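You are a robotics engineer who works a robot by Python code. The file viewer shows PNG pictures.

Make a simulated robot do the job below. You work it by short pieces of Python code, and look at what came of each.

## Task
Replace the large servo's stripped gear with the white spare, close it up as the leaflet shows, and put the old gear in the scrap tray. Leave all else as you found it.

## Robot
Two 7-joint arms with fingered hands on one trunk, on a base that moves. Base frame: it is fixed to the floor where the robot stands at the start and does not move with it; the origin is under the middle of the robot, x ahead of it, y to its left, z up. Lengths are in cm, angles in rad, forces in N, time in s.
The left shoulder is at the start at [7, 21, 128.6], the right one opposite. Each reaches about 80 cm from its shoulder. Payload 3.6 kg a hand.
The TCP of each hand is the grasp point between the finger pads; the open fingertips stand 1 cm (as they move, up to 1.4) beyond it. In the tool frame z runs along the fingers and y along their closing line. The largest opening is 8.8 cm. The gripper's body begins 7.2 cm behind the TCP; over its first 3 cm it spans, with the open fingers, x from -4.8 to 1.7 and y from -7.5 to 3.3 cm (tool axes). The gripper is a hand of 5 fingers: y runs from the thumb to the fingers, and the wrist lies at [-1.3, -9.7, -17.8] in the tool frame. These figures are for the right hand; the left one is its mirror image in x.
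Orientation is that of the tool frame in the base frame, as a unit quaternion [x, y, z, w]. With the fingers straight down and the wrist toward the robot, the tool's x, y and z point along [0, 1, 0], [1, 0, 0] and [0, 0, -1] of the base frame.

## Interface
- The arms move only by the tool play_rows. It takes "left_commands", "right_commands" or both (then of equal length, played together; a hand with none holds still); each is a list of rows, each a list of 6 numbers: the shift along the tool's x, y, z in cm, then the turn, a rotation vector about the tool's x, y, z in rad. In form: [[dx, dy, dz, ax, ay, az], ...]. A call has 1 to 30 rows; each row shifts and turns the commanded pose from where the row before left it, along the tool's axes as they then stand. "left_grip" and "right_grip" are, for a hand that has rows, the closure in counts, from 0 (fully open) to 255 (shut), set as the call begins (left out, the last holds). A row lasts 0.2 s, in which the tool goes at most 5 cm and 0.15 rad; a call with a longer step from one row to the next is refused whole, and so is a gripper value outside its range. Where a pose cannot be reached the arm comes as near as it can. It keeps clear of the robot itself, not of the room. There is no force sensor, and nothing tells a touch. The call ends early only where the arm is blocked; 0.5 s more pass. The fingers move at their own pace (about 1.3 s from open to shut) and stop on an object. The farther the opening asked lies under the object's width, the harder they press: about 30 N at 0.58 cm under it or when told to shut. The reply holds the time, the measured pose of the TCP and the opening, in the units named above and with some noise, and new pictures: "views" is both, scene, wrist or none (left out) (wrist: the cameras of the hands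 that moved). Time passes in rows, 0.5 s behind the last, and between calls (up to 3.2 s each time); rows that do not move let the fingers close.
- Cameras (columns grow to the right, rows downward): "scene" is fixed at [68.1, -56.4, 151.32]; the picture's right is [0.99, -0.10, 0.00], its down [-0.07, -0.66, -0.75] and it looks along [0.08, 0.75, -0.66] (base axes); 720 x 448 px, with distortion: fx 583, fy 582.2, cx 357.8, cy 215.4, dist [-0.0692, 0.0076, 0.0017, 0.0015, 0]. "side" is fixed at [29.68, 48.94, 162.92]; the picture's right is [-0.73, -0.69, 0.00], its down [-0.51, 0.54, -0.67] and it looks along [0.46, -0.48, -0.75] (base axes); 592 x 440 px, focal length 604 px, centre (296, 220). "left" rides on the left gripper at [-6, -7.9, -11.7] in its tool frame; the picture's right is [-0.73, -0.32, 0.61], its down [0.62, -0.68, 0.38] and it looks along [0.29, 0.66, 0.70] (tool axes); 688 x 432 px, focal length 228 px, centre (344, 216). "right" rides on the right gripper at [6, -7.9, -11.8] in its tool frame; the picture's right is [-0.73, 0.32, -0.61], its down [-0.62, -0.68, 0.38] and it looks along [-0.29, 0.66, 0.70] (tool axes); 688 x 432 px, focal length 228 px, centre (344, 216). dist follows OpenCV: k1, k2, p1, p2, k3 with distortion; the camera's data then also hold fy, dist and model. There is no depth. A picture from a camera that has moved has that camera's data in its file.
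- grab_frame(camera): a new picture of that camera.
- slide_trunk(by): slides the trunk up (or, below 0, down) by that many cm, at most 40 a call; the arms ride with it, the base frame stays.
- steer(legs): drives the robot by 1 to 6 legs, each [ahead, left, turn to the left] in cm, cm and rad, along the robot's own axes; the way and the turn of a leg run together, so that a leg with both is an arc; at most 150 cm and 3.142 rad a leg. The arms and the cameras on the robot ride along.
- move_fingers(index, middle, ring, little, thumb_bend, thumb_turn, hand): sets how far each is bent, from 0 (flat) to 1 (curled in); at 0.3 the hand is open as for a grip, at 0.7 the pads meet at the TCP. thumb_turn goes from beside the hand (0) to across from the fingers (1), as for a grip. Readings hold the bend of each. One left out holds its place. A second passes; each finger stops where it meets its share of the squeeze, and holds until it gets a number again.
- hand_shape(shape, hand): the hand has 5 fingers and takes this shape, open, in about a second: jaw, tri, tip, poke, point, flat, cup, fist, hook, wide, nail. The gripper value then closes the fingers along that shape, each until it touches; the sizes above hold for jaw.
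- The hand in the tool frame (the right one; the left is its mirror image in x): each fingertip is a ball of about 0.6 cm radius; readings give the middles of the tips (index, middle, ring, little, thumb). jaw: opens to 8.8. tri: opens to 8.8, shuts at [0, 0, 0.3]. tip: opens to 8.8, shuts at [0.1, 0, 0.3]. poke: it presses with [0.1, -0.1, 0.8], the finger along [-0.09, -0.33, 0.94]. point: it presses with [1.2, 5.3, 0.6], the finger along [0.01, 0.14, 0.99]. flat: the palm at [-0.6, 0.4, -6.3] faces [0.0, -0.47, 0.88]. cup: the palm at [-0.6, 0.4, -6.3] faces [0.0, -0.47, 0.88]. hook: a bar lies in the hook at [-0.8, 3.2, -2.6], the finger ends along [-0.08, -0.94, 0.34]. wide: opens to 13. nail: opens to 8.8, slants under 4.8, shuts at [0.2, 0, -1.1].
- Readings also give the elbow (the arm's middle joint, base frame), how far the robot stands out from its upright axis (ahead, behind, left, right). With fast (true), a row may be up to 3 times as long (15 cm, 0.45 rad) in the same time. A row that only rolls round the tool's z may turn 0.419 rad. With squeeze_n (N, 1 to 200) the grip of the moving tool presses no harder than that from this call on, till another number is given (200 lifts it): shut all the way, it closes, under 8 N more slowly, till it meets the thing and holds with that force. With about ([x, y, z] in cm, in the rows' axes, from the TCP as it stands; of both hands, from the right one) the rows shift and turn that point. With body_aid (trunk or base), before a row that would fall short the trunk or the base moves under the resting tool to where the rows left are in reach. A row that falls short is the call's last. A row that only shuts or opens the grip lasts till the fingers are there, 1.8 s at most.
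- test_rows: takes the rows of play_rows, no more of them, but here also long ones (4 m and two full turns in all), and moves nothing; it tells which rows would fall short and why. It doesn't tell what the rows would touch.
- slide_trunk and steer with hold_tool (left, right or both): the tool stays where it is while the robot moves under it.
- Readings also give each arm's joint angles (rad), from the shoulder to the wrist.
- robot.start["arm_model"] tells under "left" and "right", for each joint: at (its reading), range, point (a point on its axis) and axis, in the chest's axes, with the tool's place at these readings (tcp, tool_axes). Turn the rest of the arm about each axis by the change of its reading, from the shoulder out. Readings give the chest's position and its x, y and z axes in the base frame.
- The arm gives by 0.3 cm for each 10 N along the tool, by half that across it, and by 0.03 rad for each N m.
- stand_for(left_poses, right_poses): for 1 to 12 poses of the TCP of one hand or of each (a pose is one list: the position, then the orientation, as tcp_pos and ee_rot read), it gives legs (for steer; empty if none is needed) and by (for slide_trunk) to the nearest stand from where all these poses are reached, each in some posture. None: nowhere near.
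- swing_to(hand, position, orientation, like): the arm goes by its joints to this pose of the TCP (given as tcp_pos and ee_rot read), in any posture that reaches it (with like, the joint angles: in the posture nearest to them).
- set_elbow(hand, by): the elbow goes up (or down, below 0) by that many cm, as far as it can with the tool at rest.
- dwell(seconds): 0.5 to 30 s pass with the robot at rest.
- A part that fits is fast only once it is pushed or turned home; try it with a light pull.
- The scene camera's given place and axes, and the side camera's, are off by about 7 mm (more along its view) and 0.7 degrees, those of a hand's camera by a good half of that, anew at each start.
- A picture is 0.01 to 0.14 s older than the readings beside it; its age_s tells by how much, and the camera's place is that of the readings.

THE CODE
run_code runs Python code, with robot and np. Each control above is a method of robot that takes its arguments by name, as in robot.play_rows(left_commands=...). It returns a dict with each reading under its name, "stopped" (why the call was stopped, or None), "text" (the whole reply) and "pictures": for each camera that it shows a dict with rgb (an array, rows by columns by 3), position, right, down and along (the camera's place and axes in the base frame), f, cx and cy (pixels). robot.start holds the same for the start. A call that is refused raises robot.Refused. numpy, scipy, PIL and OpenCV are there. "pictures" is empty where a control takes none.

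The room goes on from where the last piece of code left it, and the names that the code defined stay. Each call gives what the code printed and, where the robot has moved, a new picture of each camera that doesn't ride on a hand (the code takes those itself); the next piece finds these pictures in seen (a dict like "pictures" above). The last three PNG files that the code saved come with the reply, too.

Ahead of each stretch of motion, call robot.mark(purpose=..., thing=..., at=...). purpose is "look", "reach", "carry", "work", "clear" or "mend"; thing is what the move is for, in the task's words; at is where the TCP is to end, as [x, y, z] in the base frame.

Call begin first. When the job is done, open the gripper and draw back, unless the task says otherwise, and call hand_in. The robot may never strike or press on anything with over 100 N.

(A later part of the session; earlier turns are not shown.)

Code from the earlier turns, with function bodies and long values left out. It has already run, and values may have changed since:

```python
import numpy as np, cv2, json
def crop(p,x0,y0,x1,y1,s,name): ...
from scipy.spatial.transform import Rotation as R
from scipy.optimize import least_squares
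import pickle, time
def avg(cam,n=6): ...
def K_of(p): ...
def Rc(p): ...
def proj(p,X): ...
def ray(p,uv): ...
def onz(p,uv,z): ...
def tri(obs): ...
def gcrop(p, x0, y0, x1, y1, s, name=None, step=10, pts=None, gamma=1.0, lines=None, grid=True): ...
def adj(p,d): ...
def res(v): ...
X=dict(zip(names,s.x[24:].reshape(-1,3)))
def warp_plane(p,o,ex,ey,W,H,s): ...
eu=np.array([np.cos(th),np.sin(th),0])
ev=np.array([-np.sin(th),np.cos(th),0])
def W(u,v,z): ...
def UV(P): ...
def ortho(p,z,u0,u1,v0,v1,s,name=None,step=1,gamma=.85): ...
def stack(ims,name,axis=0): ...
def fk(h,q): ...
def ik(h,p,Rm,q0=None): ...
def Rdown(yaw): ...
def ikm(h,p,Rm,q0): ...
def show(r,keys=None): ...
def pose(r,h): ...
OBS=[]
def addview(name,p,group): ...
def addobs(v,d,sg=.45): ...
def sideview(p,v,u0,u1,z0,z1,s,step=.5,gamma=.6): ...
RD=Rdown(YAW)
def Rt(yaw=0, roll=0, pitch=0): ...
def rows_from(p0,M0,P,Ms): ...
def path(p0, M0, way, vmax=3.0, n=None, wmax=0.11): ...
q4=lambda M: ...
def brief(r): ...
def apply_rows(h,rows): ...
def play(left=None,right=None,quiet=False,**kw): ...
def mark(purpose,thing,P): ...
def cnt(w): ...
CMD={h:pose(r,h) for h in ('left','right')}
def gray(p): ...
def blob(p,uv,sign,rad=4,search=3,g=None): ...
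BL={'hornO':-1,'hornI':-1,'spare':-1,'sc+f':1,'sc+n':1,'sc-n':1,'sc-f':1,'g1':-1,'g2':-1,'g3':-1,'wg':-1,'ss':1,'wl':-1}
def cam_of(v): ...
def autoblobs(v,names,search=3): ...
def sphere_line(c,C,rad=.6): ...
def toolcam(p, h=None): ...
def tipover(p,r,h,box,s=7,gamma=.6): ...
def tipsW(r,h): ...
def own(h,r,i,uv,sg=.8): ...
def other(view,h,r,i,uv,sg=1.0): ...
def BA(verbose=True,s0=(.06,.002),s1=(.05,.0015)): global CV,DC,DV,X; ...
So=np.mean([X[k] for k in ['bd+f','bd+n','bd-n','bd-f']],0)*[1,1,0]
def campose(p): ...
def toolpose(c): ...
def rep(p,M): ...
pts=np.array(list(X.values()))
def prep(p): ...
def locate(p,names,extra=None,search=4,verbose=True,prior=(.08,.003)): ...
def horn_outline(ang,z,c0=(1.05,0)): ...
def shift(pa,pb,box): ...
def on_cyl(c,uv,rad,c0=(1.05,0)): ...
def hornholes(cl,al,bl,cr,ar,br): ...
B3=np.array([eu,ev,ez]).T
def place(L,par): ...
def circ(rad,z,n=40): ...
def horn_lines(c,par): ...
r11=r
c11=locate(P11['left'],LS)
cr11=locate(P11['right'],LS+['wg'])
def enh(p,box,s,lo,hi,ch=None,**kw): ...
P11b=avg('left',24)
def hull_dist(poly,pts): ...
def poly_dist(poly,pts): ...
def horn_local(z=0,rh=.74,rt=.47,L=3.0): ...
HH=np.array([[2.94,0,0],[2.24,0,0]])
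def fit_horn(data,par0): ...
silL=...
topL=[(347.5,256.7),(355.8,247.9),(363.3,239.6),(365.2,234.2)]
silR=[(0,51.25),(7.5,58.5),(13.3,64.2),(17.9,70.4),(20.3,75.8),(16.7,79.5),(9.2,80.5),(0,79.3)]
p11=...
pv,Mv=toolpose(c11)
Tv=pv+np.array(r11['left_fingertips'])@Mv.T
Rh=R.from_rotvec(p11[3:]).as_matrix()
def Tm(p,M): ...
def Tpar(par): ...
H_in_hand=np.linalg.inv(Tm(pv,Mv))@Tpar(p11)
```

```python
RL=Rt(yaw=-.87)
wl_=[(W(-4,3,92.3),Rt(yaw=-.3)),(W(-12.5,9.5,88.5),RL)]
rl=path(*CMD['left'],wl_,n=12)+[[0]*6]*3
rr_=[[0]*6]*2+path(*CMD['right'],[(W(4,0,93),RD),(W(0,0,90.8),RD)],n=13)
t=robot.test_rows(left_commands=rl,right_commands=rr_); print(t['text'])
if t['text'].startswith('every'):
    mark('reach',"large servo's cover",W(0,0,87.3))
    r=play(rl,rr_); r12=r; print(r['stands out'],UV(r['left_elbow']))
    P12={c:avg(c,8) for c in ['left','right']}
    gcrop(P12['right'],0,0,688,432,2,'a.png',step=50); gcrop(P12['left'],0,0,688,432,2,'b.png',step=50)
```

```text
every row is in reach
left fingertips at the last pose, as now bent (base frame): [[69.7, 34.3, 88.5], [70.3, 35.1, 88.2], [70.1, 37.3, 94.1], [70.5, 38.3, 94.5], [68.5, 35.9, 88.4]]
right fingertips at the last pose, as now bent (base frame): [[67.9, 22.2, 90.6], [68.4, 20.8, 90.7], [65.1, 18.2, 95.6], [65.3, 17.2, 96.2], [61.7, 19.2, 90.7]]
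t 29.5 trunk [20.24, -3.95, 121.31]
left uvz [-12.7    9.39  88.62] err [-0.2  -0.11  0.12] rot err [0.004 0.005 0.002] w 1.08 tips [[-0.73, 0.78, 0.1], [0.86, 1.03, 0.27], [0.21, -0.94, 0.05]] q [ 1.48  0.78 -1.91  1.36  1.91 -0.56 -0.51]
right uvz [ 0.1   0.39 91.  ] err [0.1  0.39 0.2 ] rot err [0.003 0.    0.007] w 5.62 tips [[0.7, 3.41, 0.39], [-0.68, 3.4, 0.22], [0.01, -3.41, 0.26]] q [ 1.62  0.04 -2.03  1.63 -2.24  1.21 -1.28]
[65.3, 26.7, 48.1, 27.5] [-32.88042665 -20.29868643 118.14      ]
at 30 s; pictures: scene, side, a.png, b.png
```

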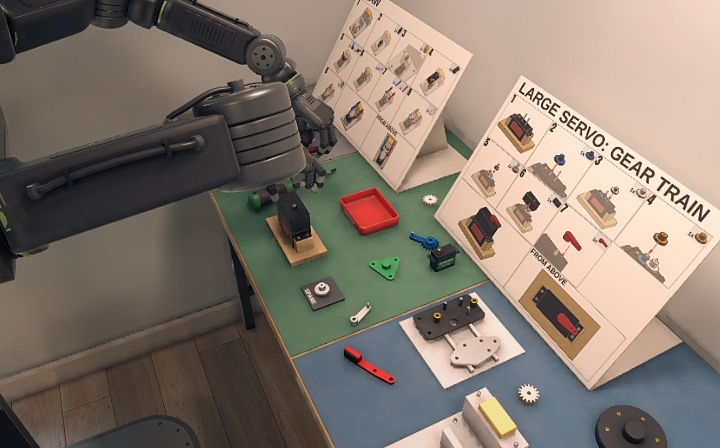

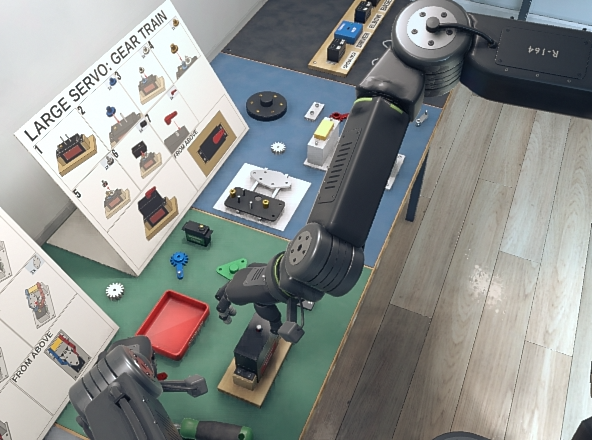

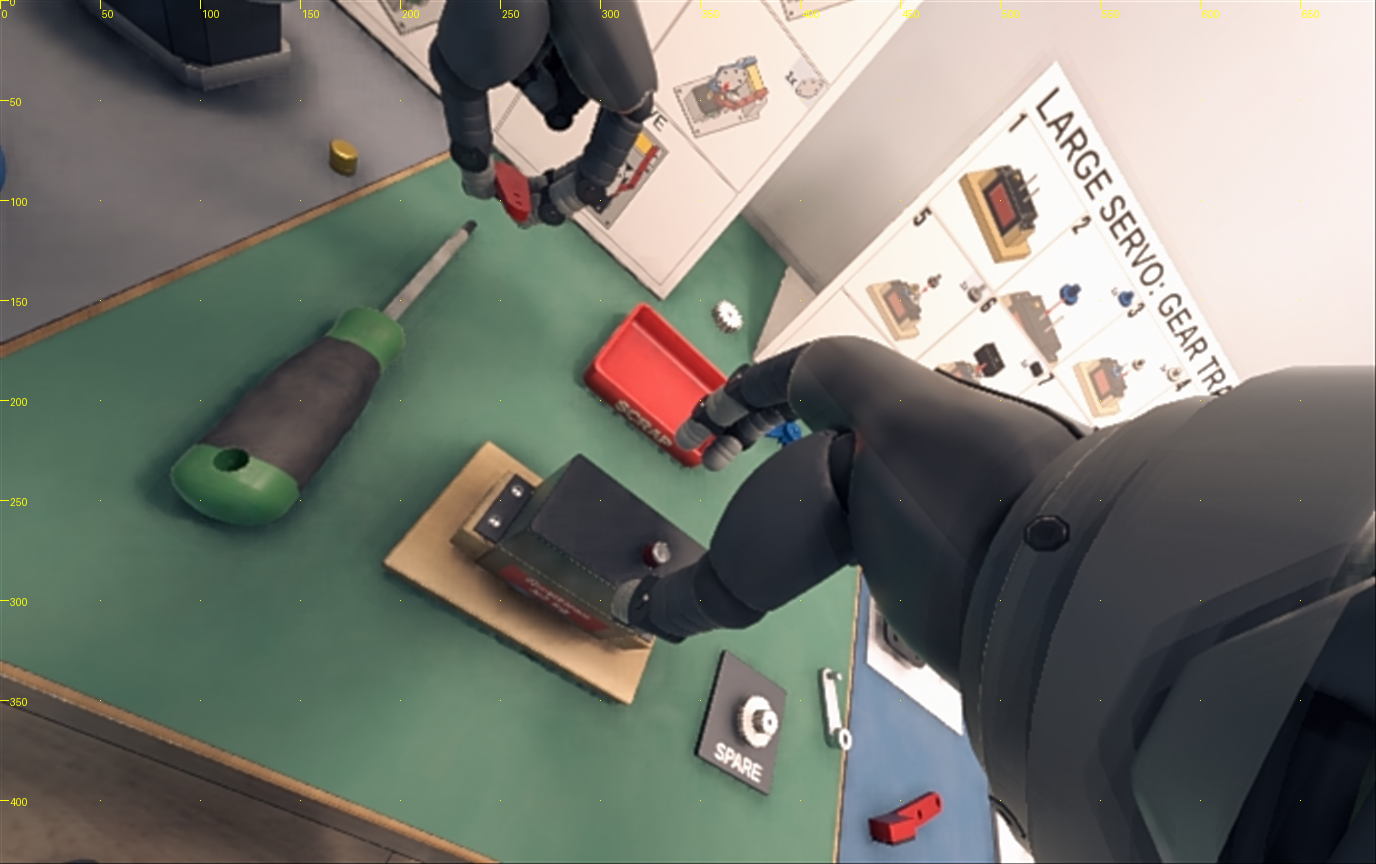

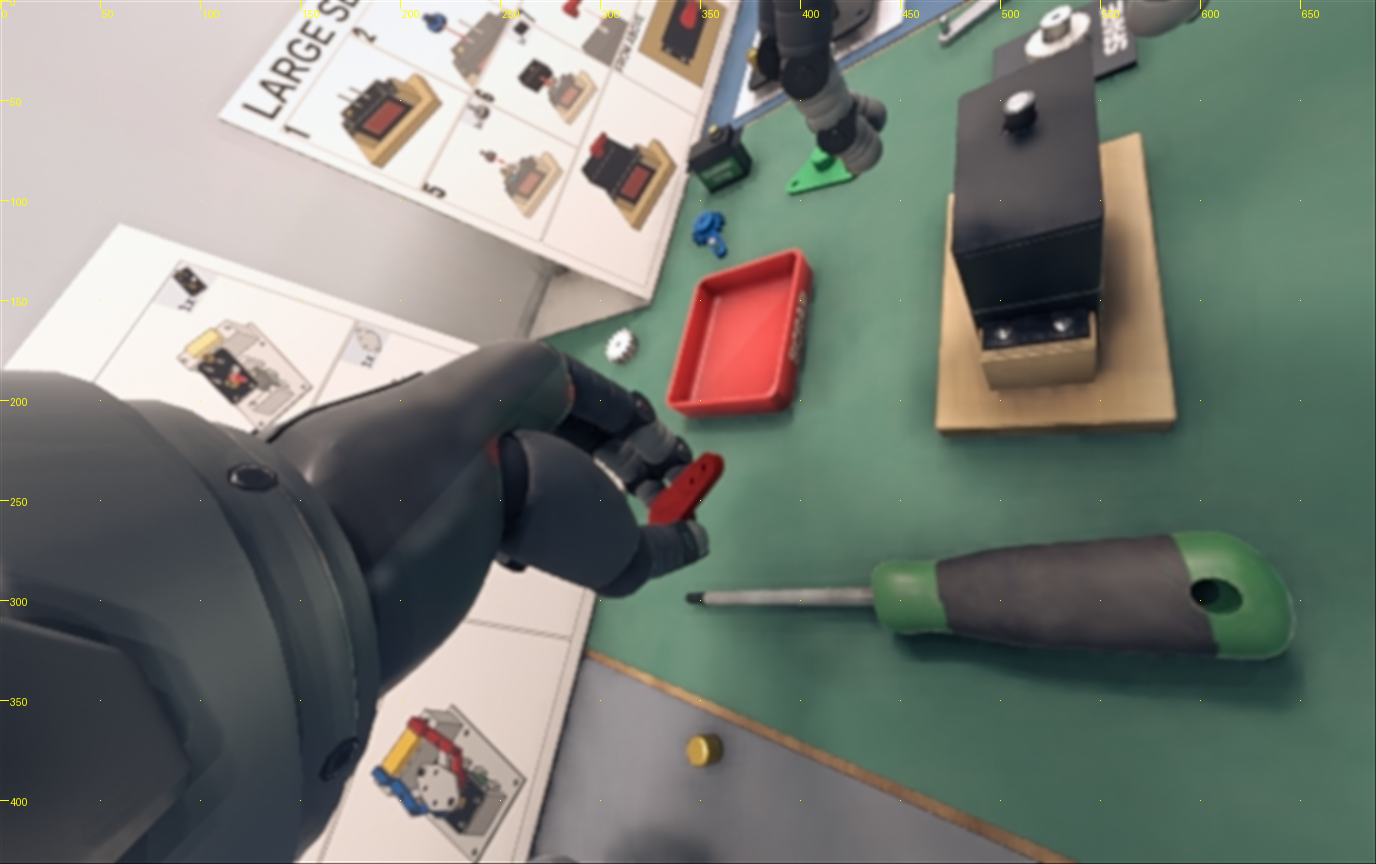

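```python
c12=locate(P12['left'],['spare','g1','g2','wg','ss','sc+n','sc+f']); cr12=locate(P12['right'],['spare','wl','wg','sc+n','sc+f'])
stack([enh(c12,(310,210,380,290),9,0,200,step=5),enh(cr12,(220,55,295,125),10,0,220,step=5)],'a.png',1)
gcrop(c12,455,10,600,225,5,'b.png',gamma=.6,pts=proj(c12,pts))
gcrop(cr12,185,210,400,400,5,'c.png',gamma=.6,pts=proj(cr12,pts))
print(r12['left_bend'],r11['left_bend'])
```

```text
locate left d [ 0.024 -0.031 -0.099  0.001  0.001  0.003] res {'g1': [-0.3, -0.0], 'g2': [0.1, 0.3], 'ss': [-0.1, -0.1], 'sc+n': [0.9, -0.2], 'sc+f': [-0.1, 0.1]}
   tool uvz [-12.68    9.465  88.606] rot [0.0029 0.0033 0.8714]
locate right d [-0.011 -0.149  0.    -0.002 -0.001 -0.003] res {'spare': [0.0, -0.1], 'wl': [-0.0, 0.2], 'sc+n': [-0.1, -0.1], 'sc+f': [0.1, -0.0]}
   tool uvz [-0.116  0.37  91.011] rot [-0.0018  0.0039  0.005 ]
[0.71, 0.67, 1.0, 1.0, 0.66, 1.0] [0.7, 0.65, 1.0, 1.0, 0.66, 1.0]
at 30 s; pictures: a.png, b.png, c.png
```

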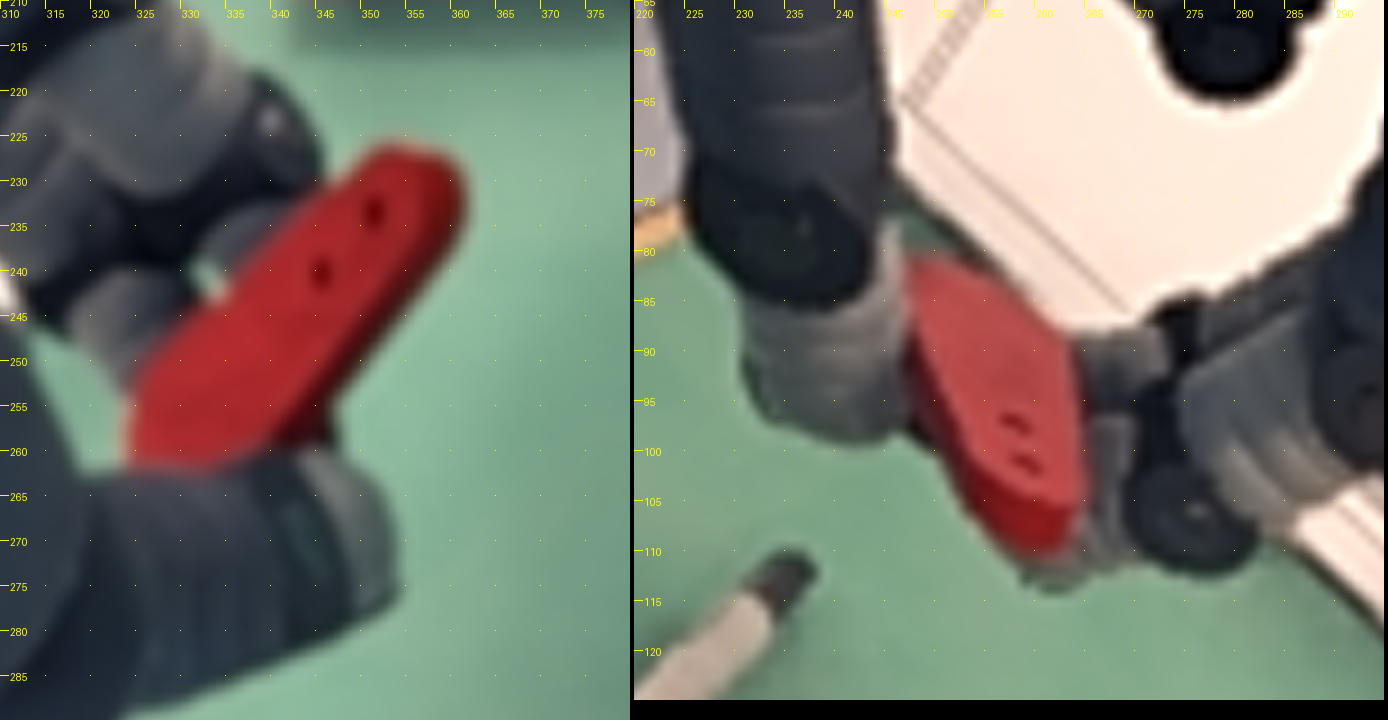

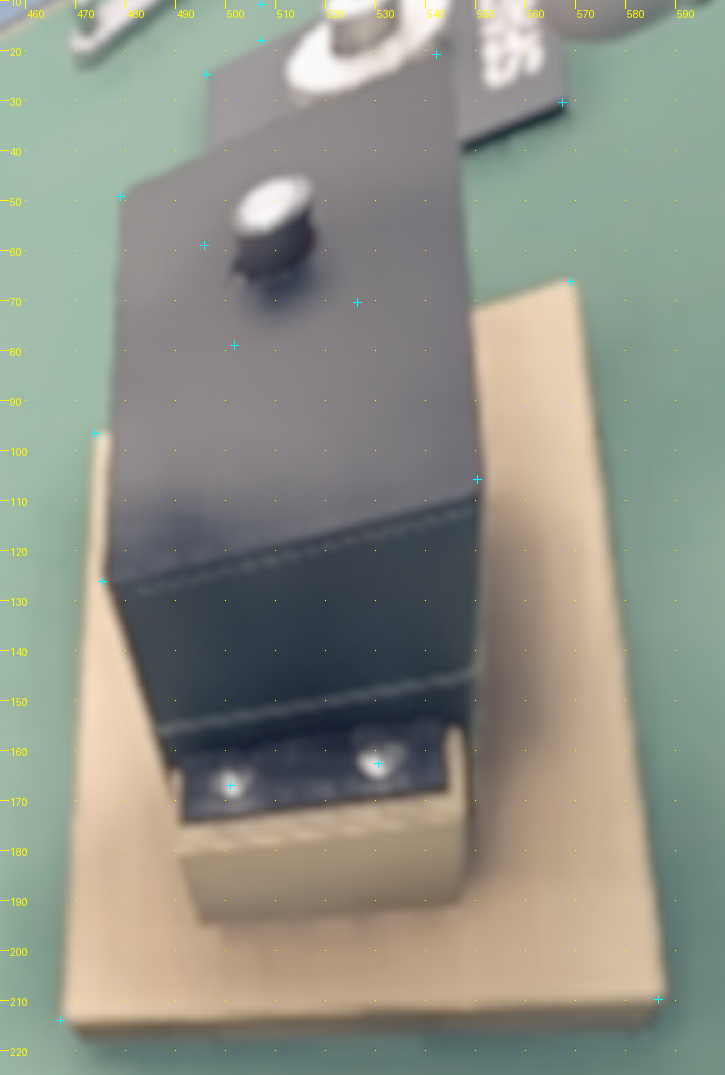

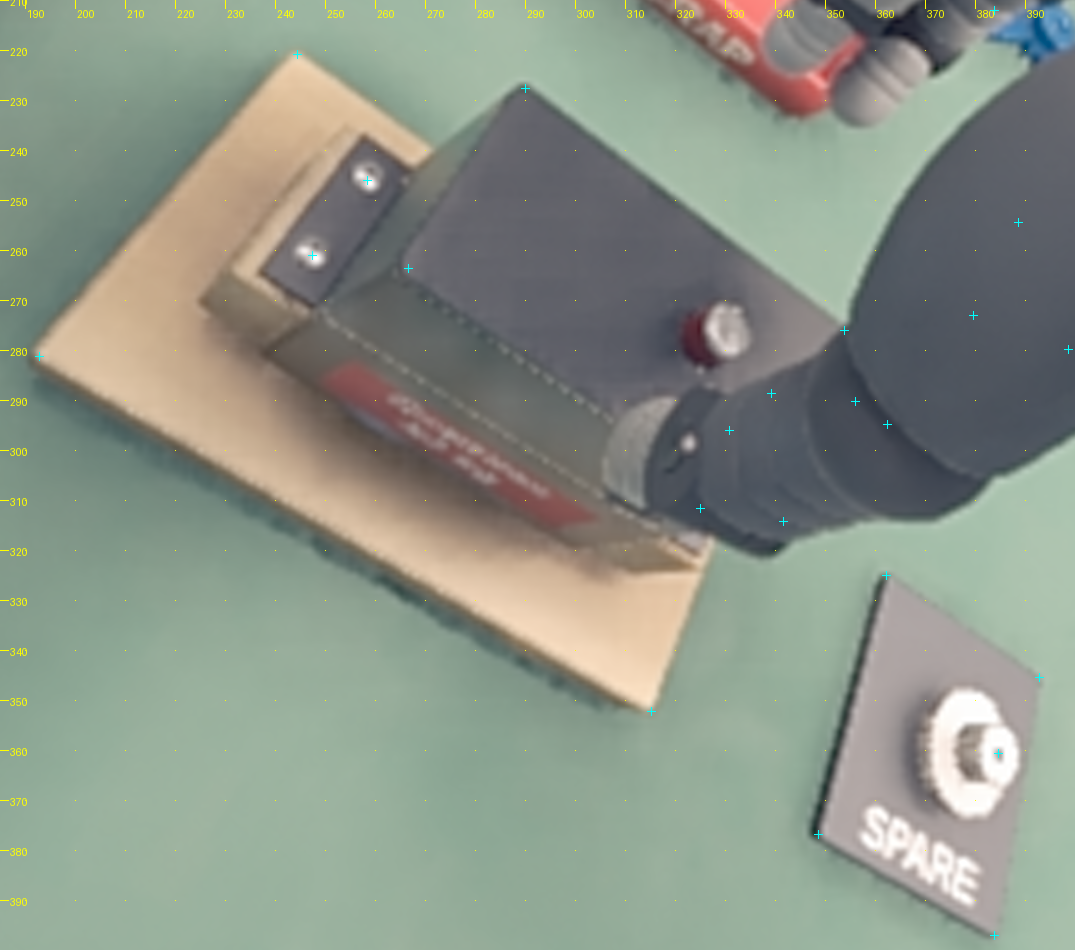

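```python
f9=lambda L:[(310+a/9,210+b/9) for a,b in L]; f10=lambda L:[(220+(a-634)/10,55+b/10) for a,b in L]
silL=f9([(126,450),(130,385),(180,330),(260,258),(340,182),(395,143),(445,158),(467,205),(455,255),(400,322),(345,392)])
topL=f9([(290,420),(350,335),(420,235)])
silR=f10([(960,260),(1020,292),(1065,340),(1082,420),(1085,500),(1070,540),(1040,552),(990,520),(950,460)])
topR=f10([(940,360),(985,450),(1020,492),(1060,503)])
p12=fit_horn([(c12,silL,topL,[(0,(351.5,233.5),.25),(1,(345.7,240.3),.25)]),(cr12,silR,topR,[(0,(259.3,101.3),.3),(1,(258.2,97.3),.3)])],np.r_[-12.8,9.7,89,(R.from_euler('z',-.95)*R.from_euler('y',-.4)).as_rotvec()])
pv,Mv=toolpose(c12); Tv=pv+np.array(r12['left_fingertips'])@Mv.T
Rh=R.from_rotvec(p12[3:]).as_matrix(); print('yaw,pitch,roll',np.degrees(R.from_matrix(Rh).as_euler('ZYX')).round(1)); print('tips in horn frame',[np.round(Rh.T@(UV(Tv[i])-p12[:3]),2) for i in (0,1,4)],[np.round(UV(Tv[i]),2) for i in (0,1,4)])
print('lowest',np.array([UV(x) for x in place(circ(.74,-1.15),p12)])[:,2].min())
stack([enh(c12,(310,210,380,290),9,0,200,step=5,lines=horn_lines(c12,p12)),enh(cr12,(220,55,295,125),10,0,220,step=5,lines=horn_lines(cr12,p12))],'a.png',1)
```

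```text
horn [-13.1   10.15  89.21] deg [-12.5 -14.8 -54.5] sd [0.04 0.03 0.04] [2.2 1.4 1.3] rms 2.45
yaw,pitch,roll [-54.4 -18.2  -4.2]
tips in horn frame [array([ 1.17,  0.86, -1.07]), array([-0.4 ,  0.96, -0.72]), array([ 0.43, -0.95, -0.89])] [array([-11.61,   9.41,  88.5 ]), array([-12.45,  10.79,  88.33]), array([-13.53,   9.02,  88.56])]
lowest 87.88081713178768
at 30 s; pictures: a.png
```

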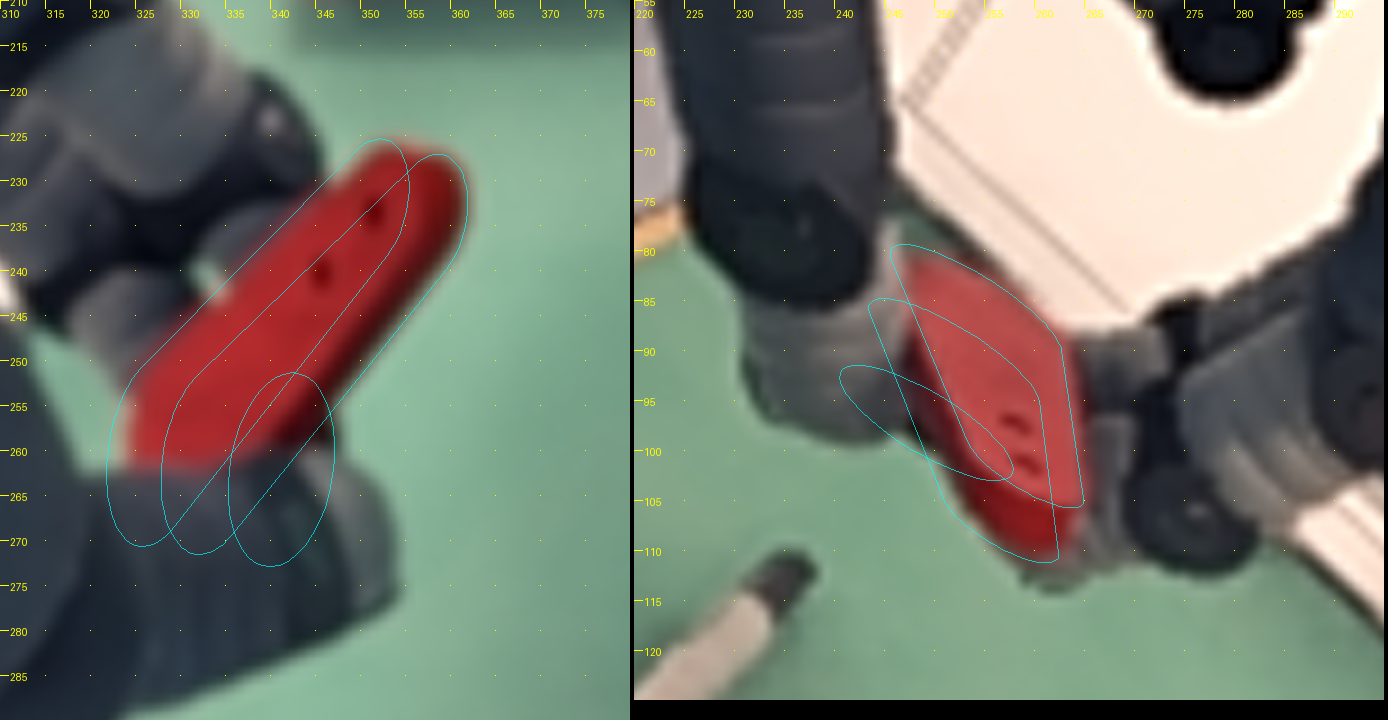

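```python
CMD['left']=(pv,Mv)
RS=Rt(yaw=-.87,roll=.17)
tg=W(-8.8,8.6,80.9)
rows=path(*CMD['left'],[(W(-9.1,8.7,83),RS),(tg,RS)],n=7)
t=robot.test_rows(left_commands=rows); print(t['text'])
if t['text'].startswith('every'):
    mark('mend',"large servo's red horn",tg)
    r=play(left=rows); r13=r
    P13={c:avg(c,5) for c in ['left','right']}
    c13=locate(P13['left'],['g1','g2','wg','ss','sc+n','sc+f']); cr13=locate(P13['right'],['spare','wl','wg','sc+n','sc+f'])
    stack([enh(c13,(300,200,400,300),7,0,220,step=10),enh(cr13,(220,100,320,200),7,0,220,step=10)],'a.png',1)
```

```text
every row is in reach
left fingertips at the last pose, as now bent (base frame): [[70.2, 30.4, 80.6], [71.2, 31.7, 80.7], [70.1, 32.6, 86.6], [70.4, 33.4, 87.2], [69.1, 32.1, 80.8]]
t 31.5 trunk [20.17, -3.96, 121.34]
left uvz [-8.86  8.64 80.97] err [-0.06  0.04  0.07] rot err [-0.004 -0.003  0.006] w 1.14 tips [[-0.73, 0.78, 0.1], [0.94, 1.01, 0.16], [0.15, -0.94, 0.1]] q [ 1.44  0.63 -2.13  1.38  1.29 -0.27  0.1 ]
right uvz [ 0.11  0.38 91.05] err [0.11 0.38 0.25] rot err [0.003 0.    0.007] w 5.62 tips [[0.7, 3.41, 0.39], [-0.68, 3.4, 0.22], [0.01, -3.41, 0.26]] q [ 1.62  0.04 -2.03  1.63 -2.24  1.21 -1.27]
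locate left d [ 0.118 -0.088 -0.134  0.002 -0.001  0.002] res {'g1': [0.2, -0.0], 'wg': [-2.1, 0.0], 'ss': [-2.6, 2.5], 'sc+n': [-0.0, -0.9], 'sc+f': [0.1, 0.1]}
   tool uvz [-8.821  8.531 81.093] rot [-0.0742  0.1526  0.8733]
locate right d [ 0.005 -0.173  0.059 -0.     0.    -0.002] res {'spare': [0.1, -0.2], 'wl': [-0.0, 0.2], 'wg': [-0.1, 0.8], 'sc+n': [-0.2, -0.3], 'sc+f': [0.2, -0.0]}
   tool uvz [-0.077  0.382 91.021] rot [-0.0002  0.0031  0.0053]
at 32 s; pictures: scene, side, a.png
```

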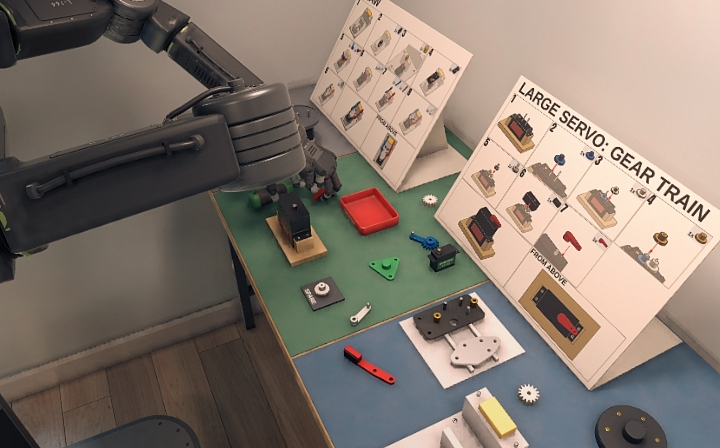

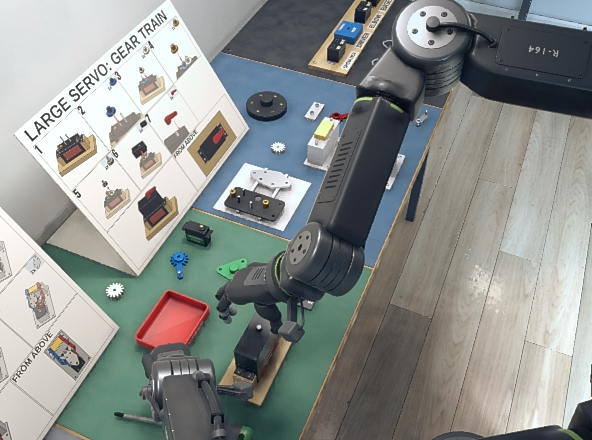

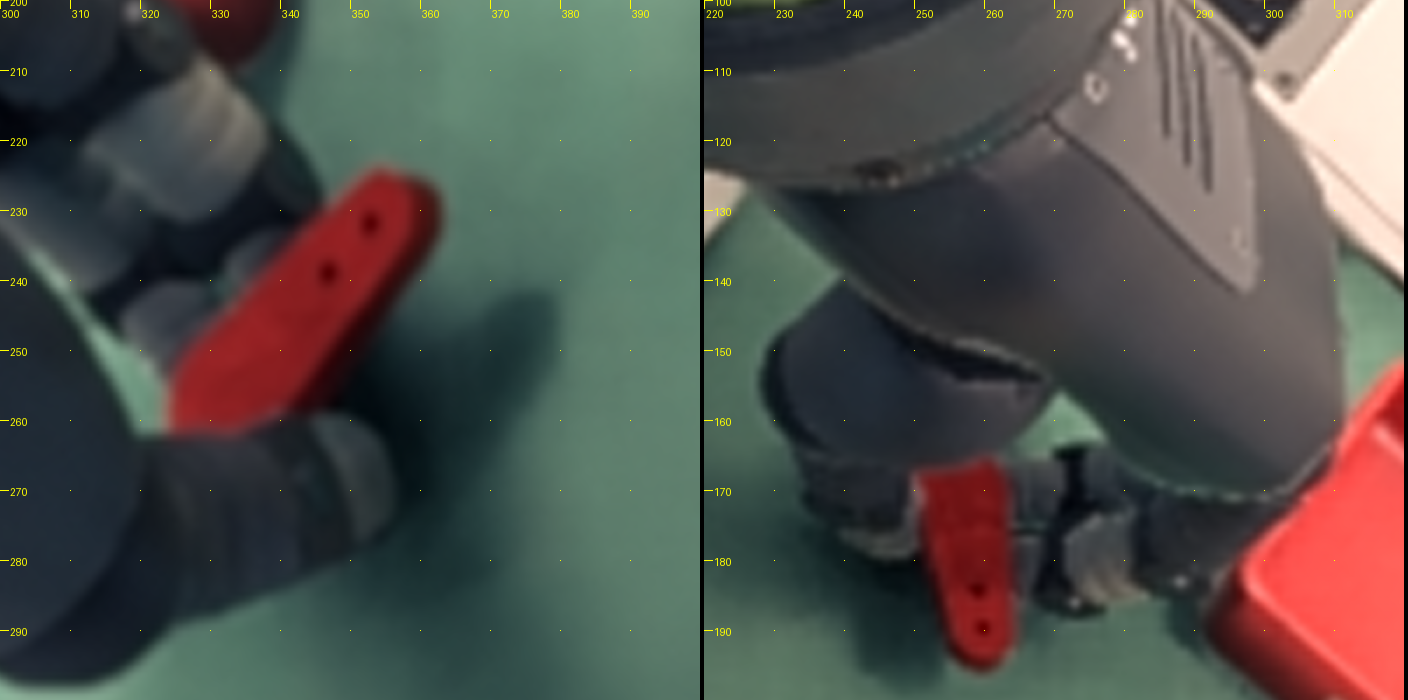

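```python
tg=W(-12.5,9.5,88.5)
mark('clear',"large servo's red horn",tg)
rows=[[0]*6]+path(*CMD['left'],[(W(-8.9,8.6,83.5),RS),(tg,RL)],n=7)
r=play(left=rows,left_grip=cnt(2.9)); r14=r
P14={c:avg(c,8) for c in ['left','right']}
c14=locate(P14['left'],['g1','g2','ss','sc+n','sc+f']); cr14=locate(P14['right'],['spare','wl','wg','sc+n','sc+f'])
stack([enh(c14,(330,200,430,300),7,0,220,step=10),enh(cr14,(215,130,315,230),7,0,220,step=10)],'a.png',1)
gcrop(c14,280,0,600,230,4,'b.png',gamma=.6,pts=proj(c14,pts))
```

```text
t 34.5 trunk [20.18, -3.93, 121.34]
left uvz [-12.44   9.55  88.25] err [ 0.06  0.05 -0.25] rot err [-0.001 -0.005  0.001] w 2.99 tips [[-0.73, 2.03, 0.4], [0.73, 2.01, 0.3], [-0.01, -2.23, 0.18]] q [ 1.47  0.78 -1.9   1.35  1.92 -0.56 -0.52]
right uvz [ 0.11  0.4  91.04] err [0.11 0.4  0.24] rot err [0.003 0.    0.007] w 5.62 tips [[0.7, 3.41, 0.39], [-0.68, 3.4, 0.22], [0.01, -3.41, 0.26]] q [ 1.62  0.04 -2.03  1.63 -2.24  1.21 -1.27]
locate left d [ 0.092  0.007 -0.184 -0.002 -0.001  0.002] res {'g1': [-0.5, -0.0], 'g2': [0.2, 0.5], 'ss': [-0.4, -0.2], 'sc+n': [1.0, -0.1], 'sc+f': [-0.0, 0.1]}
   tool uvz [-12.341   9.542  88.333] rot [ 0.0001 -0.0075  0.8717]
locate right d [ 0.    -0.172  0.058 -0.    -0.    -0.002] res {'spare': [0.0, -0.2], 'wl': [0.0, 0.3], 'wg': [-0.1, 0.9], 'sc+n': [-0.1, -0.2], 'sc+f': [0.1, -0.1]}
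   tool uvz [-0.075  0.395 91.005] rot [-0.0001  0.0034  0.0056]
at 35 s; pictures: scene, side, a.png, b.png
```

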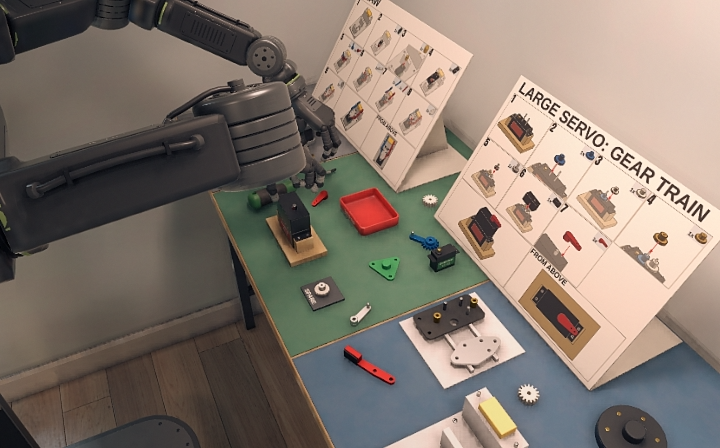

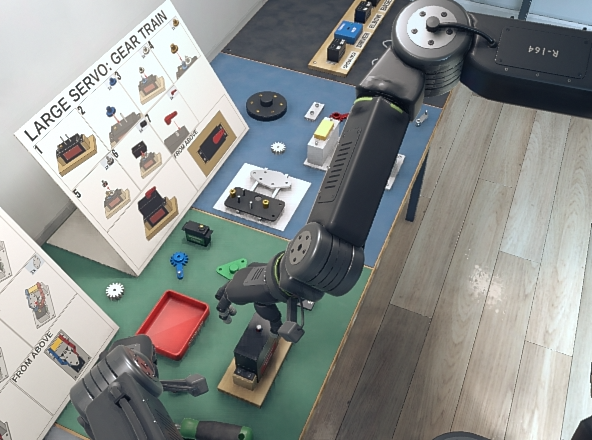

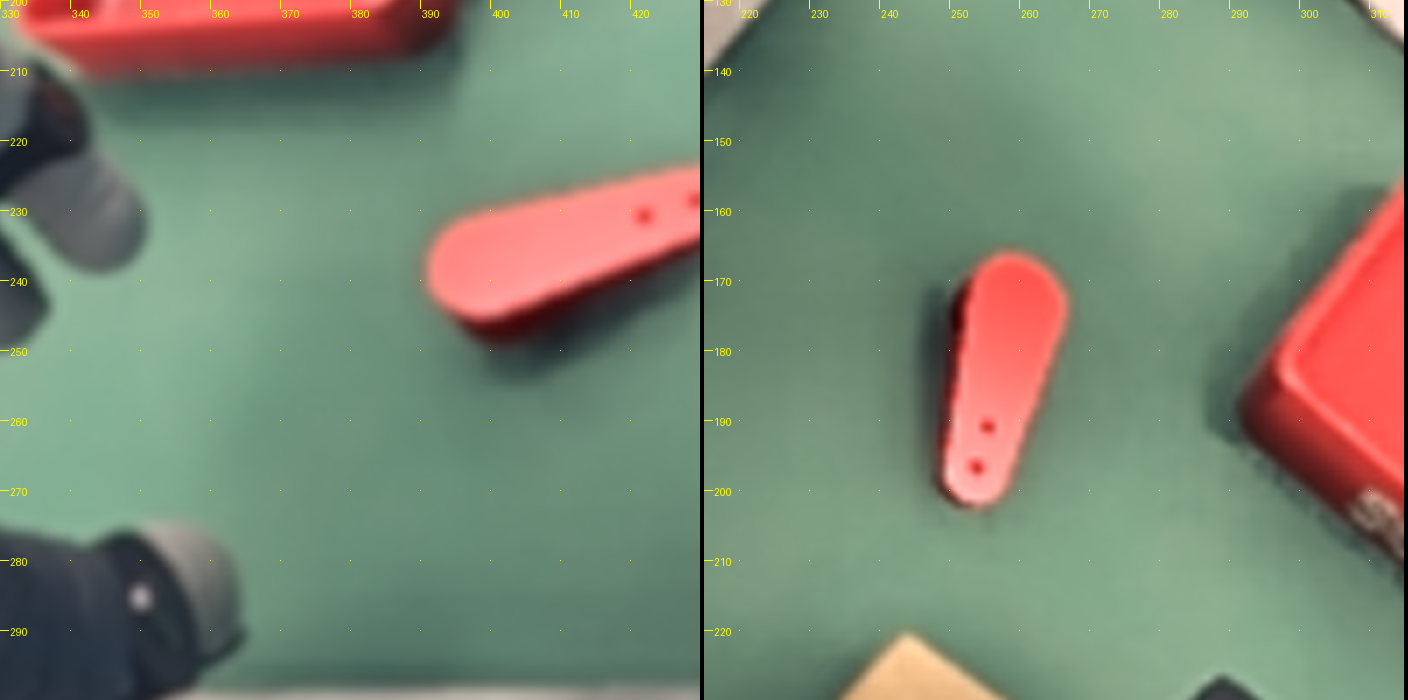

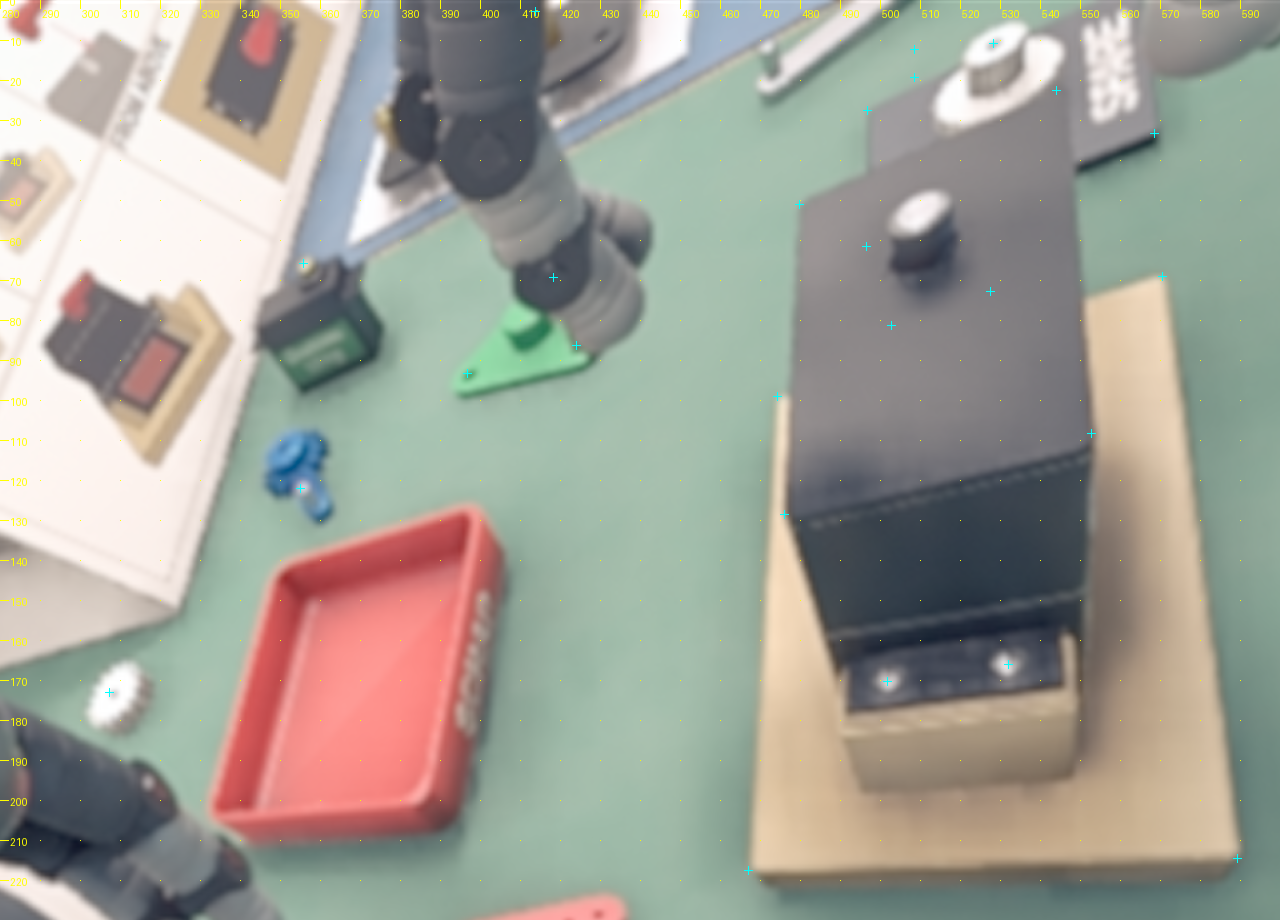

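```python
from scipy.ndimage import map_coordinates, gaussian_filter1d
addview('left14',P14['left'],1); addview('right14',P14['right'],1)
addobs('left14',{'bd+f':(467.5,218),'bd+n':(590.5,214.5),'bd-n':(571.25,68.75),'spare':(528.75,11),'wg':(308.5,173.75),'g1':(397.25,94),'ss':(356.75,66.5),'bp':(355.5,122.25),'cardC':(569.25,33.25),'cardD':(497,28),'sc+f':(502,170),'sc+n':(532,166)})
addobs('right14',cr14['obs'],.35)
addobs('right14',{'bd+f':(243.8,219.8),'bd+n':(191.4,281.4),'bd-n':(315.6,352.4),'cardD':(362.2,324.8),'cardA':(393.6,346.6),'cardB':(384.4,397.6),'cardC':(348.4,376.8)},.5)
OBS[:]=[o for o in OBS if not o[1].startswith('cv') and not (o[1]=='wl' and o[0].startswith('left'))]
t0=time.time(); BA(s1=(.06,.0018)); print(time.time()-t0)
print('So was',So,'now',np.mean([X[k] for k in ['bd+f','bd+n','bd-n','bd-f']],0))
for n in X:
    if n[:2] in('bd','sc','ca','sp','ho'): print(n,np.round(UV(X[n]),2))
```

```text
scene [-0.1488 -0.0754 -1.7108 -0.0029 -0.0023 -0.0065] [0.26 0.26 0.26]
side [-0.0757 -0.2764  0.363   0.0046 -0.0007 -0.0017] [0.23 0.25 0.17]
left [ 0.3733  0.0079 -0.9007 -0.0037  0.0022  0.0062] [0.04 0.04 0.06]
right [ 0.0547  0.0241 -0.6487  0.0027  0.0027  0.0024] [0.04 0.04 0.06]
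scene0 0 rms 0.24 []
side0 0 rms 0.21 []
left0 [-0.033 -0.033  0.003 -0.002  0.001  0.001] rms 0.28 []
right0 [-0.008 -0.025  0.    -0.001  0.001  0.001] rms 0.26 []
right1 [ 0.033  0.081 -0.008  0.001 -0.     0.001] rms 0.2 []
left1 [ 0.048  0.015 -0.045  0.    -0.002 -0.001] rms 0.12 []
left2 [-0.047  0.002  0.042  0.001  0.002  0.001] rms 0.13 []
right2 [-0.026 -0.049 -0.04  -0.    -0.    -0.001] rms 0.19 []
right3 [-0.009  0.005 -0.042 -0.     0.     0.   ] rms 0.16 []
left3 [ 0.002 -0.019 -0.002  0.     0.     0.001] rms 0.19 []
right4 [ 0.023 -0.004 -0.032  0.001  0.    -0.   ] rms 0.14 []
left4 [ 0.09  -0.038  0.085  0.001 -0.001 -0.   ] rms 0.2 []
left5 [ 0.003  0.066 -0.086 -0.    -0.001 -0.001] rms 0.13 []
left14 [ 0.053 -0.014 -0.076 -0.001  0.     0.001] rms 6.8 [('cardD', [0.0, 33.3])]
right14 [-0.013 -0.116  0.075 -0.001 -0.    -0.002] rms 0.34 []
[('left', [-0.4, 0.2]), ('left', [0.0, 0.1]), ('left', [0.0, 1.0]), ('left', [-0.1, 0.4]), ('left', [-2.0, -3.2]), ('right', [-0.5, 0.2]), ('right', [-0.4, 0.4]), ('right', [-0.4, 1.0]), ('right', [0.1, 0.4]), ('right', [2.9, -0.8]), ('side0', [0.8, -0.4]), ('side0', [0.3, -1.1]), ('side0', [0.9, -0.3]), ('scene0', [0.5, -0.6]), ('right4', [-4.3, -0.6])]
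5.1640706062316895
So was [64.67649103 20.28937371  0.        ] now [64.69751566 20.27139746 80.98258394]
hornO [ 4.04  0.02 89.18]
hornI [ 3.33  0.02 89.17]
spare [14.48 -0.98 82.17]
cardA [17.27  1.76 80.29]
cardB [17.24 -3.74 80.3 ]
cardC [11.77 -3.72 80.22]
cardD [11.74  1.75 80.27]
bd+f [-6.49  3.5  81.  ]
bd+n [-6.46 -3.47 80.95]
bd-n [ 6.52 -3.45 80.97]
bd-f [ 6.51  3.48 81.01]
sc+f [-4.18  0.84 83.89]
sc+n [-4.18 -0.78 83.92]
sc-n [ 4.26 -0.76 83.94]
sc-f [ 4.25  0.82 83.97]
at 35 s; pictures: none, as the robot has not moved
```

```python
OBS[:]=[o for o in OBS if not (o[0]=='left14' and o[1]=='cardD')]
BA(verbose=False,s1=(.06,.0018))
So=np.mean([X[k] for k in ['bd+f','bd+n','bd-n','bd-f']],0)*[1,1,0]
for n in X:
    if n[:2] in('bd','sc','ca','sp','ho'): print(n,np.round(UV(X[n]),3))
ZT=80.0
def samp(im,uv): 
    return np.stack([map_coordinates(im[...,k],[uv[...,1],uv[...,0]],order=3,mode='nearest') for k in range(3)],-1)
def edge_profile(p,uv,nrm,half=4,step=.25):
    t=np.arange(-half,half+1e-6,step); Q=uv[:,None,:]+t[None,:,None]*nrm[:,None,:]
    im=p['rgbf'].astype(np.float32)
    return t,cv2.remap(im,Q[...,0].astype(np.float32),Q[...,1].astype(np.float32),cv2.INTER_CUBIC,borderMode=cv2.BORDER_REPLICATE)
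def iswood(c): return (c[...,0]>c[...,1]*1.06)&(c[...,1]>c[...,2]*1.05)&(c[...,0]<c[...,1]*1.6)&(c[...,0]>60)
def isgreen(c): return (c[...,1]>c[...,0]*1.12)&(c[...,1]>c[...,2]*1.02)&(c[...,1]>30)
def board_edges(c,half=4):
    out=[]; cu=UV(c['position']); a,b=6.5,3.48
    # only the top edges that are silhouettes, and near top edges by brightness
    for (p0,p1,n3) in [((-a,b),(a,b),(0,1)),((a,b),(a,-b),(1,0)),((a,-b),(-a,-b),(0,-1)),((-a,-b),(-a,b),(-1,0))]:
        near=(np.array(n3)@(cu[:2]-np.array(p0)))>0
        z=ZT if near else ZT+1.0
        s=np.linspace(.06,.94,24); A=W(*p0,z);Bq=W(*p1,z); Pw=A+s[:,None]*(Bq-A)
        uv=proj(c,Pw); tg=proj(c,Pw+.01*(Bq-A))-uv; tg/=np.linalg.norm(tg,axis=1)[:,None]; nr=np.c_[tg[:,1],-tg[:,0]]
        o=proj(c,Pw+.1*(n3[0]*eu+n3[1]*ev))-uv; nr*=np.sign((o*nr).sum(1))[:,None]
        t,pr=edge_profile(c,uv,nr,half)
        for i in range(len(s)):
            if not(5<uv[i,0]<682 and 5<uv[i,1]<426): continue
            if not(iswood(pr[i,0]) and isgreen(pr[i,-1])): continue
            g=pr[i,:,0]-pr[i,:,1]; lo,hi=g[-3:].mean(),g[:3].mean()
            d=-np.gradient(gaussian_filter1d(g,2)); k=np.argmax(d)
            if k<3 or k>len(t)-4: continue
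            w=np.clip(d-.4*d[k],0,None)*(np.abs(t-t[k])<2); tt=(w*t).sum()/w.sum()
            out.append((Pw[i],uv[i]+tt*nr[i],nr[i],near))
    return out
def locate2(p,names,verbose=True,prior=(.08,.002),c0=None):
    cb=prep(p); c=cb if c0 is None else dict(c0,rgbf=p['rgbf'],rgb=p['rgb'])
    for it in range(3):
        ob={}
        for n in names:
            uv=proj(c,X[n])[0]
            if not(3<uv[0]<684 and 3<uv[1]<428): continue
            b=blob(c,uv,BL[n],search=4 if it==0 else 2)
            if b is not None and b[1]>15: ob[n]=b[0]
        E=board_edges(c,6 if it==0 else 4)
        Xs=np.array([X[n] for n in ob]).reshape(-1,3); U=np.array(list(ob.values())).reshape(-1,2)
        EP=np.array([e[0] for e in E]).reshape(-1,3);EU=np.array([e[1] for e in E]).reshape(-1,2);EN=np.array([e[2] for e in E]).reshape(-1,2);ES=np.array([1.2 if e[3] else .6 for e in E])
        SB=np.array([.45 if n.startswith('sc') else .25 for n in ob])
        def f(d):
            cc=adj(cb,d); e=((proj(cc,Xs)-U)/SB[:,None]).ravel() if len(ob) else np.zeros(0)
            g=((proj(cc,EP)-EU)*EN).sum(1)/ES if len(E) else np.zeros(0)
            e=np.r_[e,g]; e=e/(1+(e/1.5)**2)**.3
            return np.r_[e,d[:3]/prior[0],d[3:]/prior[1]]
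        s=least_squares(f,np.zeros(6),x_scale=[.1]*3+[.003]*3); c=adj(cb,s.x)
    c['obs']=ob; c['E']=E
    if verbose:
        e=proj(c,Xs)-U if len(ob) else []; g=((proj(c,EP)-EU)*EN).sum(1) if len(E) else np.zeros(1)
        print('loc',p['cam'],'d',np.round(s.x,3),'edges',len(E),'rms',g.std().round(2),{n:np.round(x,1).tolist() for n,x in zip(ob,e)}); print('   tool',rep(*toolpose(c)))
    return c
BL['bp']=1
LL=['g1','g2','g3','ss','bp','wg','spare','sc+n','sc+f']; RLs=['spare','wl','wg','sc+n','sc+f']
c14=locate2(P14['left'],LL); cr14=locate2(P14['right'],RLs)
gcrop(cr14,185,210,400,400,5,'a.png',gamma=.7,pts=[e[1] for e in cr14['E']])
gcrop(c14,455,10,600,230,5,'b.png',gamma=.7,pts=[e[1] for e in c14['E']])
S,e=tri([(c14,(510,53.3)),(cr14,(330.4,275.9))]); print('shaft top',UV(S),e)
print([UV(tri([(c14,a),(cr14,b)])[0]).round(2) for a,b in [((422,230.7),(255.5,190.8)),((429.4,228.5),(254,196.7))]])
```

```text
hornO [ 4.014  0.005 89.177]
hornI [ 3.307  0.003 89.173]
spare [14.457 -1.    82.176]
cardA [17.249  1.748 80.289]
cardB [17.219 -3.75  80.298]
cardC [11.745 -3.731 80.226]
cardD [11.722  1.744 80.232]
bd+f [-6.511  3.488 81.   ]
bd+n [-6.48  -3.487 80.955]
bd-n [ 6.501 -3.466 80.97 ]
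bd-f [ 6.49   3.465 81.011]
sc+f [-4.2    0.826 83.888]
sc+n [-4.209 -0.794 83.923]
sc-n [ 4.24  -0.772 83.936]
sc-f [ 4.23   0.803 83.964]
loc left d [ 0.12  -0.016 -0.036 -0.001  0.001  0.001] edges 73 rms 0.21 {'g1': [-0.3, -0.1], 'ss': [-0.1, -0.1], 'bp': [-0.3, 0.3], 'sc+n': [1.0, -0.4], 'sc+f': [0.0, -0.2]}
   tool uvz [-12.309   9.617  88.233] rot [-0.0006 -0.0061  0.871 ]
loc right d [ 0.004 -0.012  0.094 -0.002  0.001  0.   ] edges 65 rms 0.39 {'spare': [0.0, -0.6], 'wl': [-0.0, -0.1], 'sc+n': [-0.3, -1.6], 'sc+f': [-0.1, -1.5]}
   tool uvz [ 0.004  0.307 90.925] rot [0.0002 0.0025 0.003 ]
shaft top [ 1.17218481  0.00281859 88.43726266] [-0.2 -0.1 -0.3  0.2]
[array([-7.56,  7.27, 80.66]), array([-7.26,  6.68, 80.45])]
at 35 s; pictures: a.png, b.png
```

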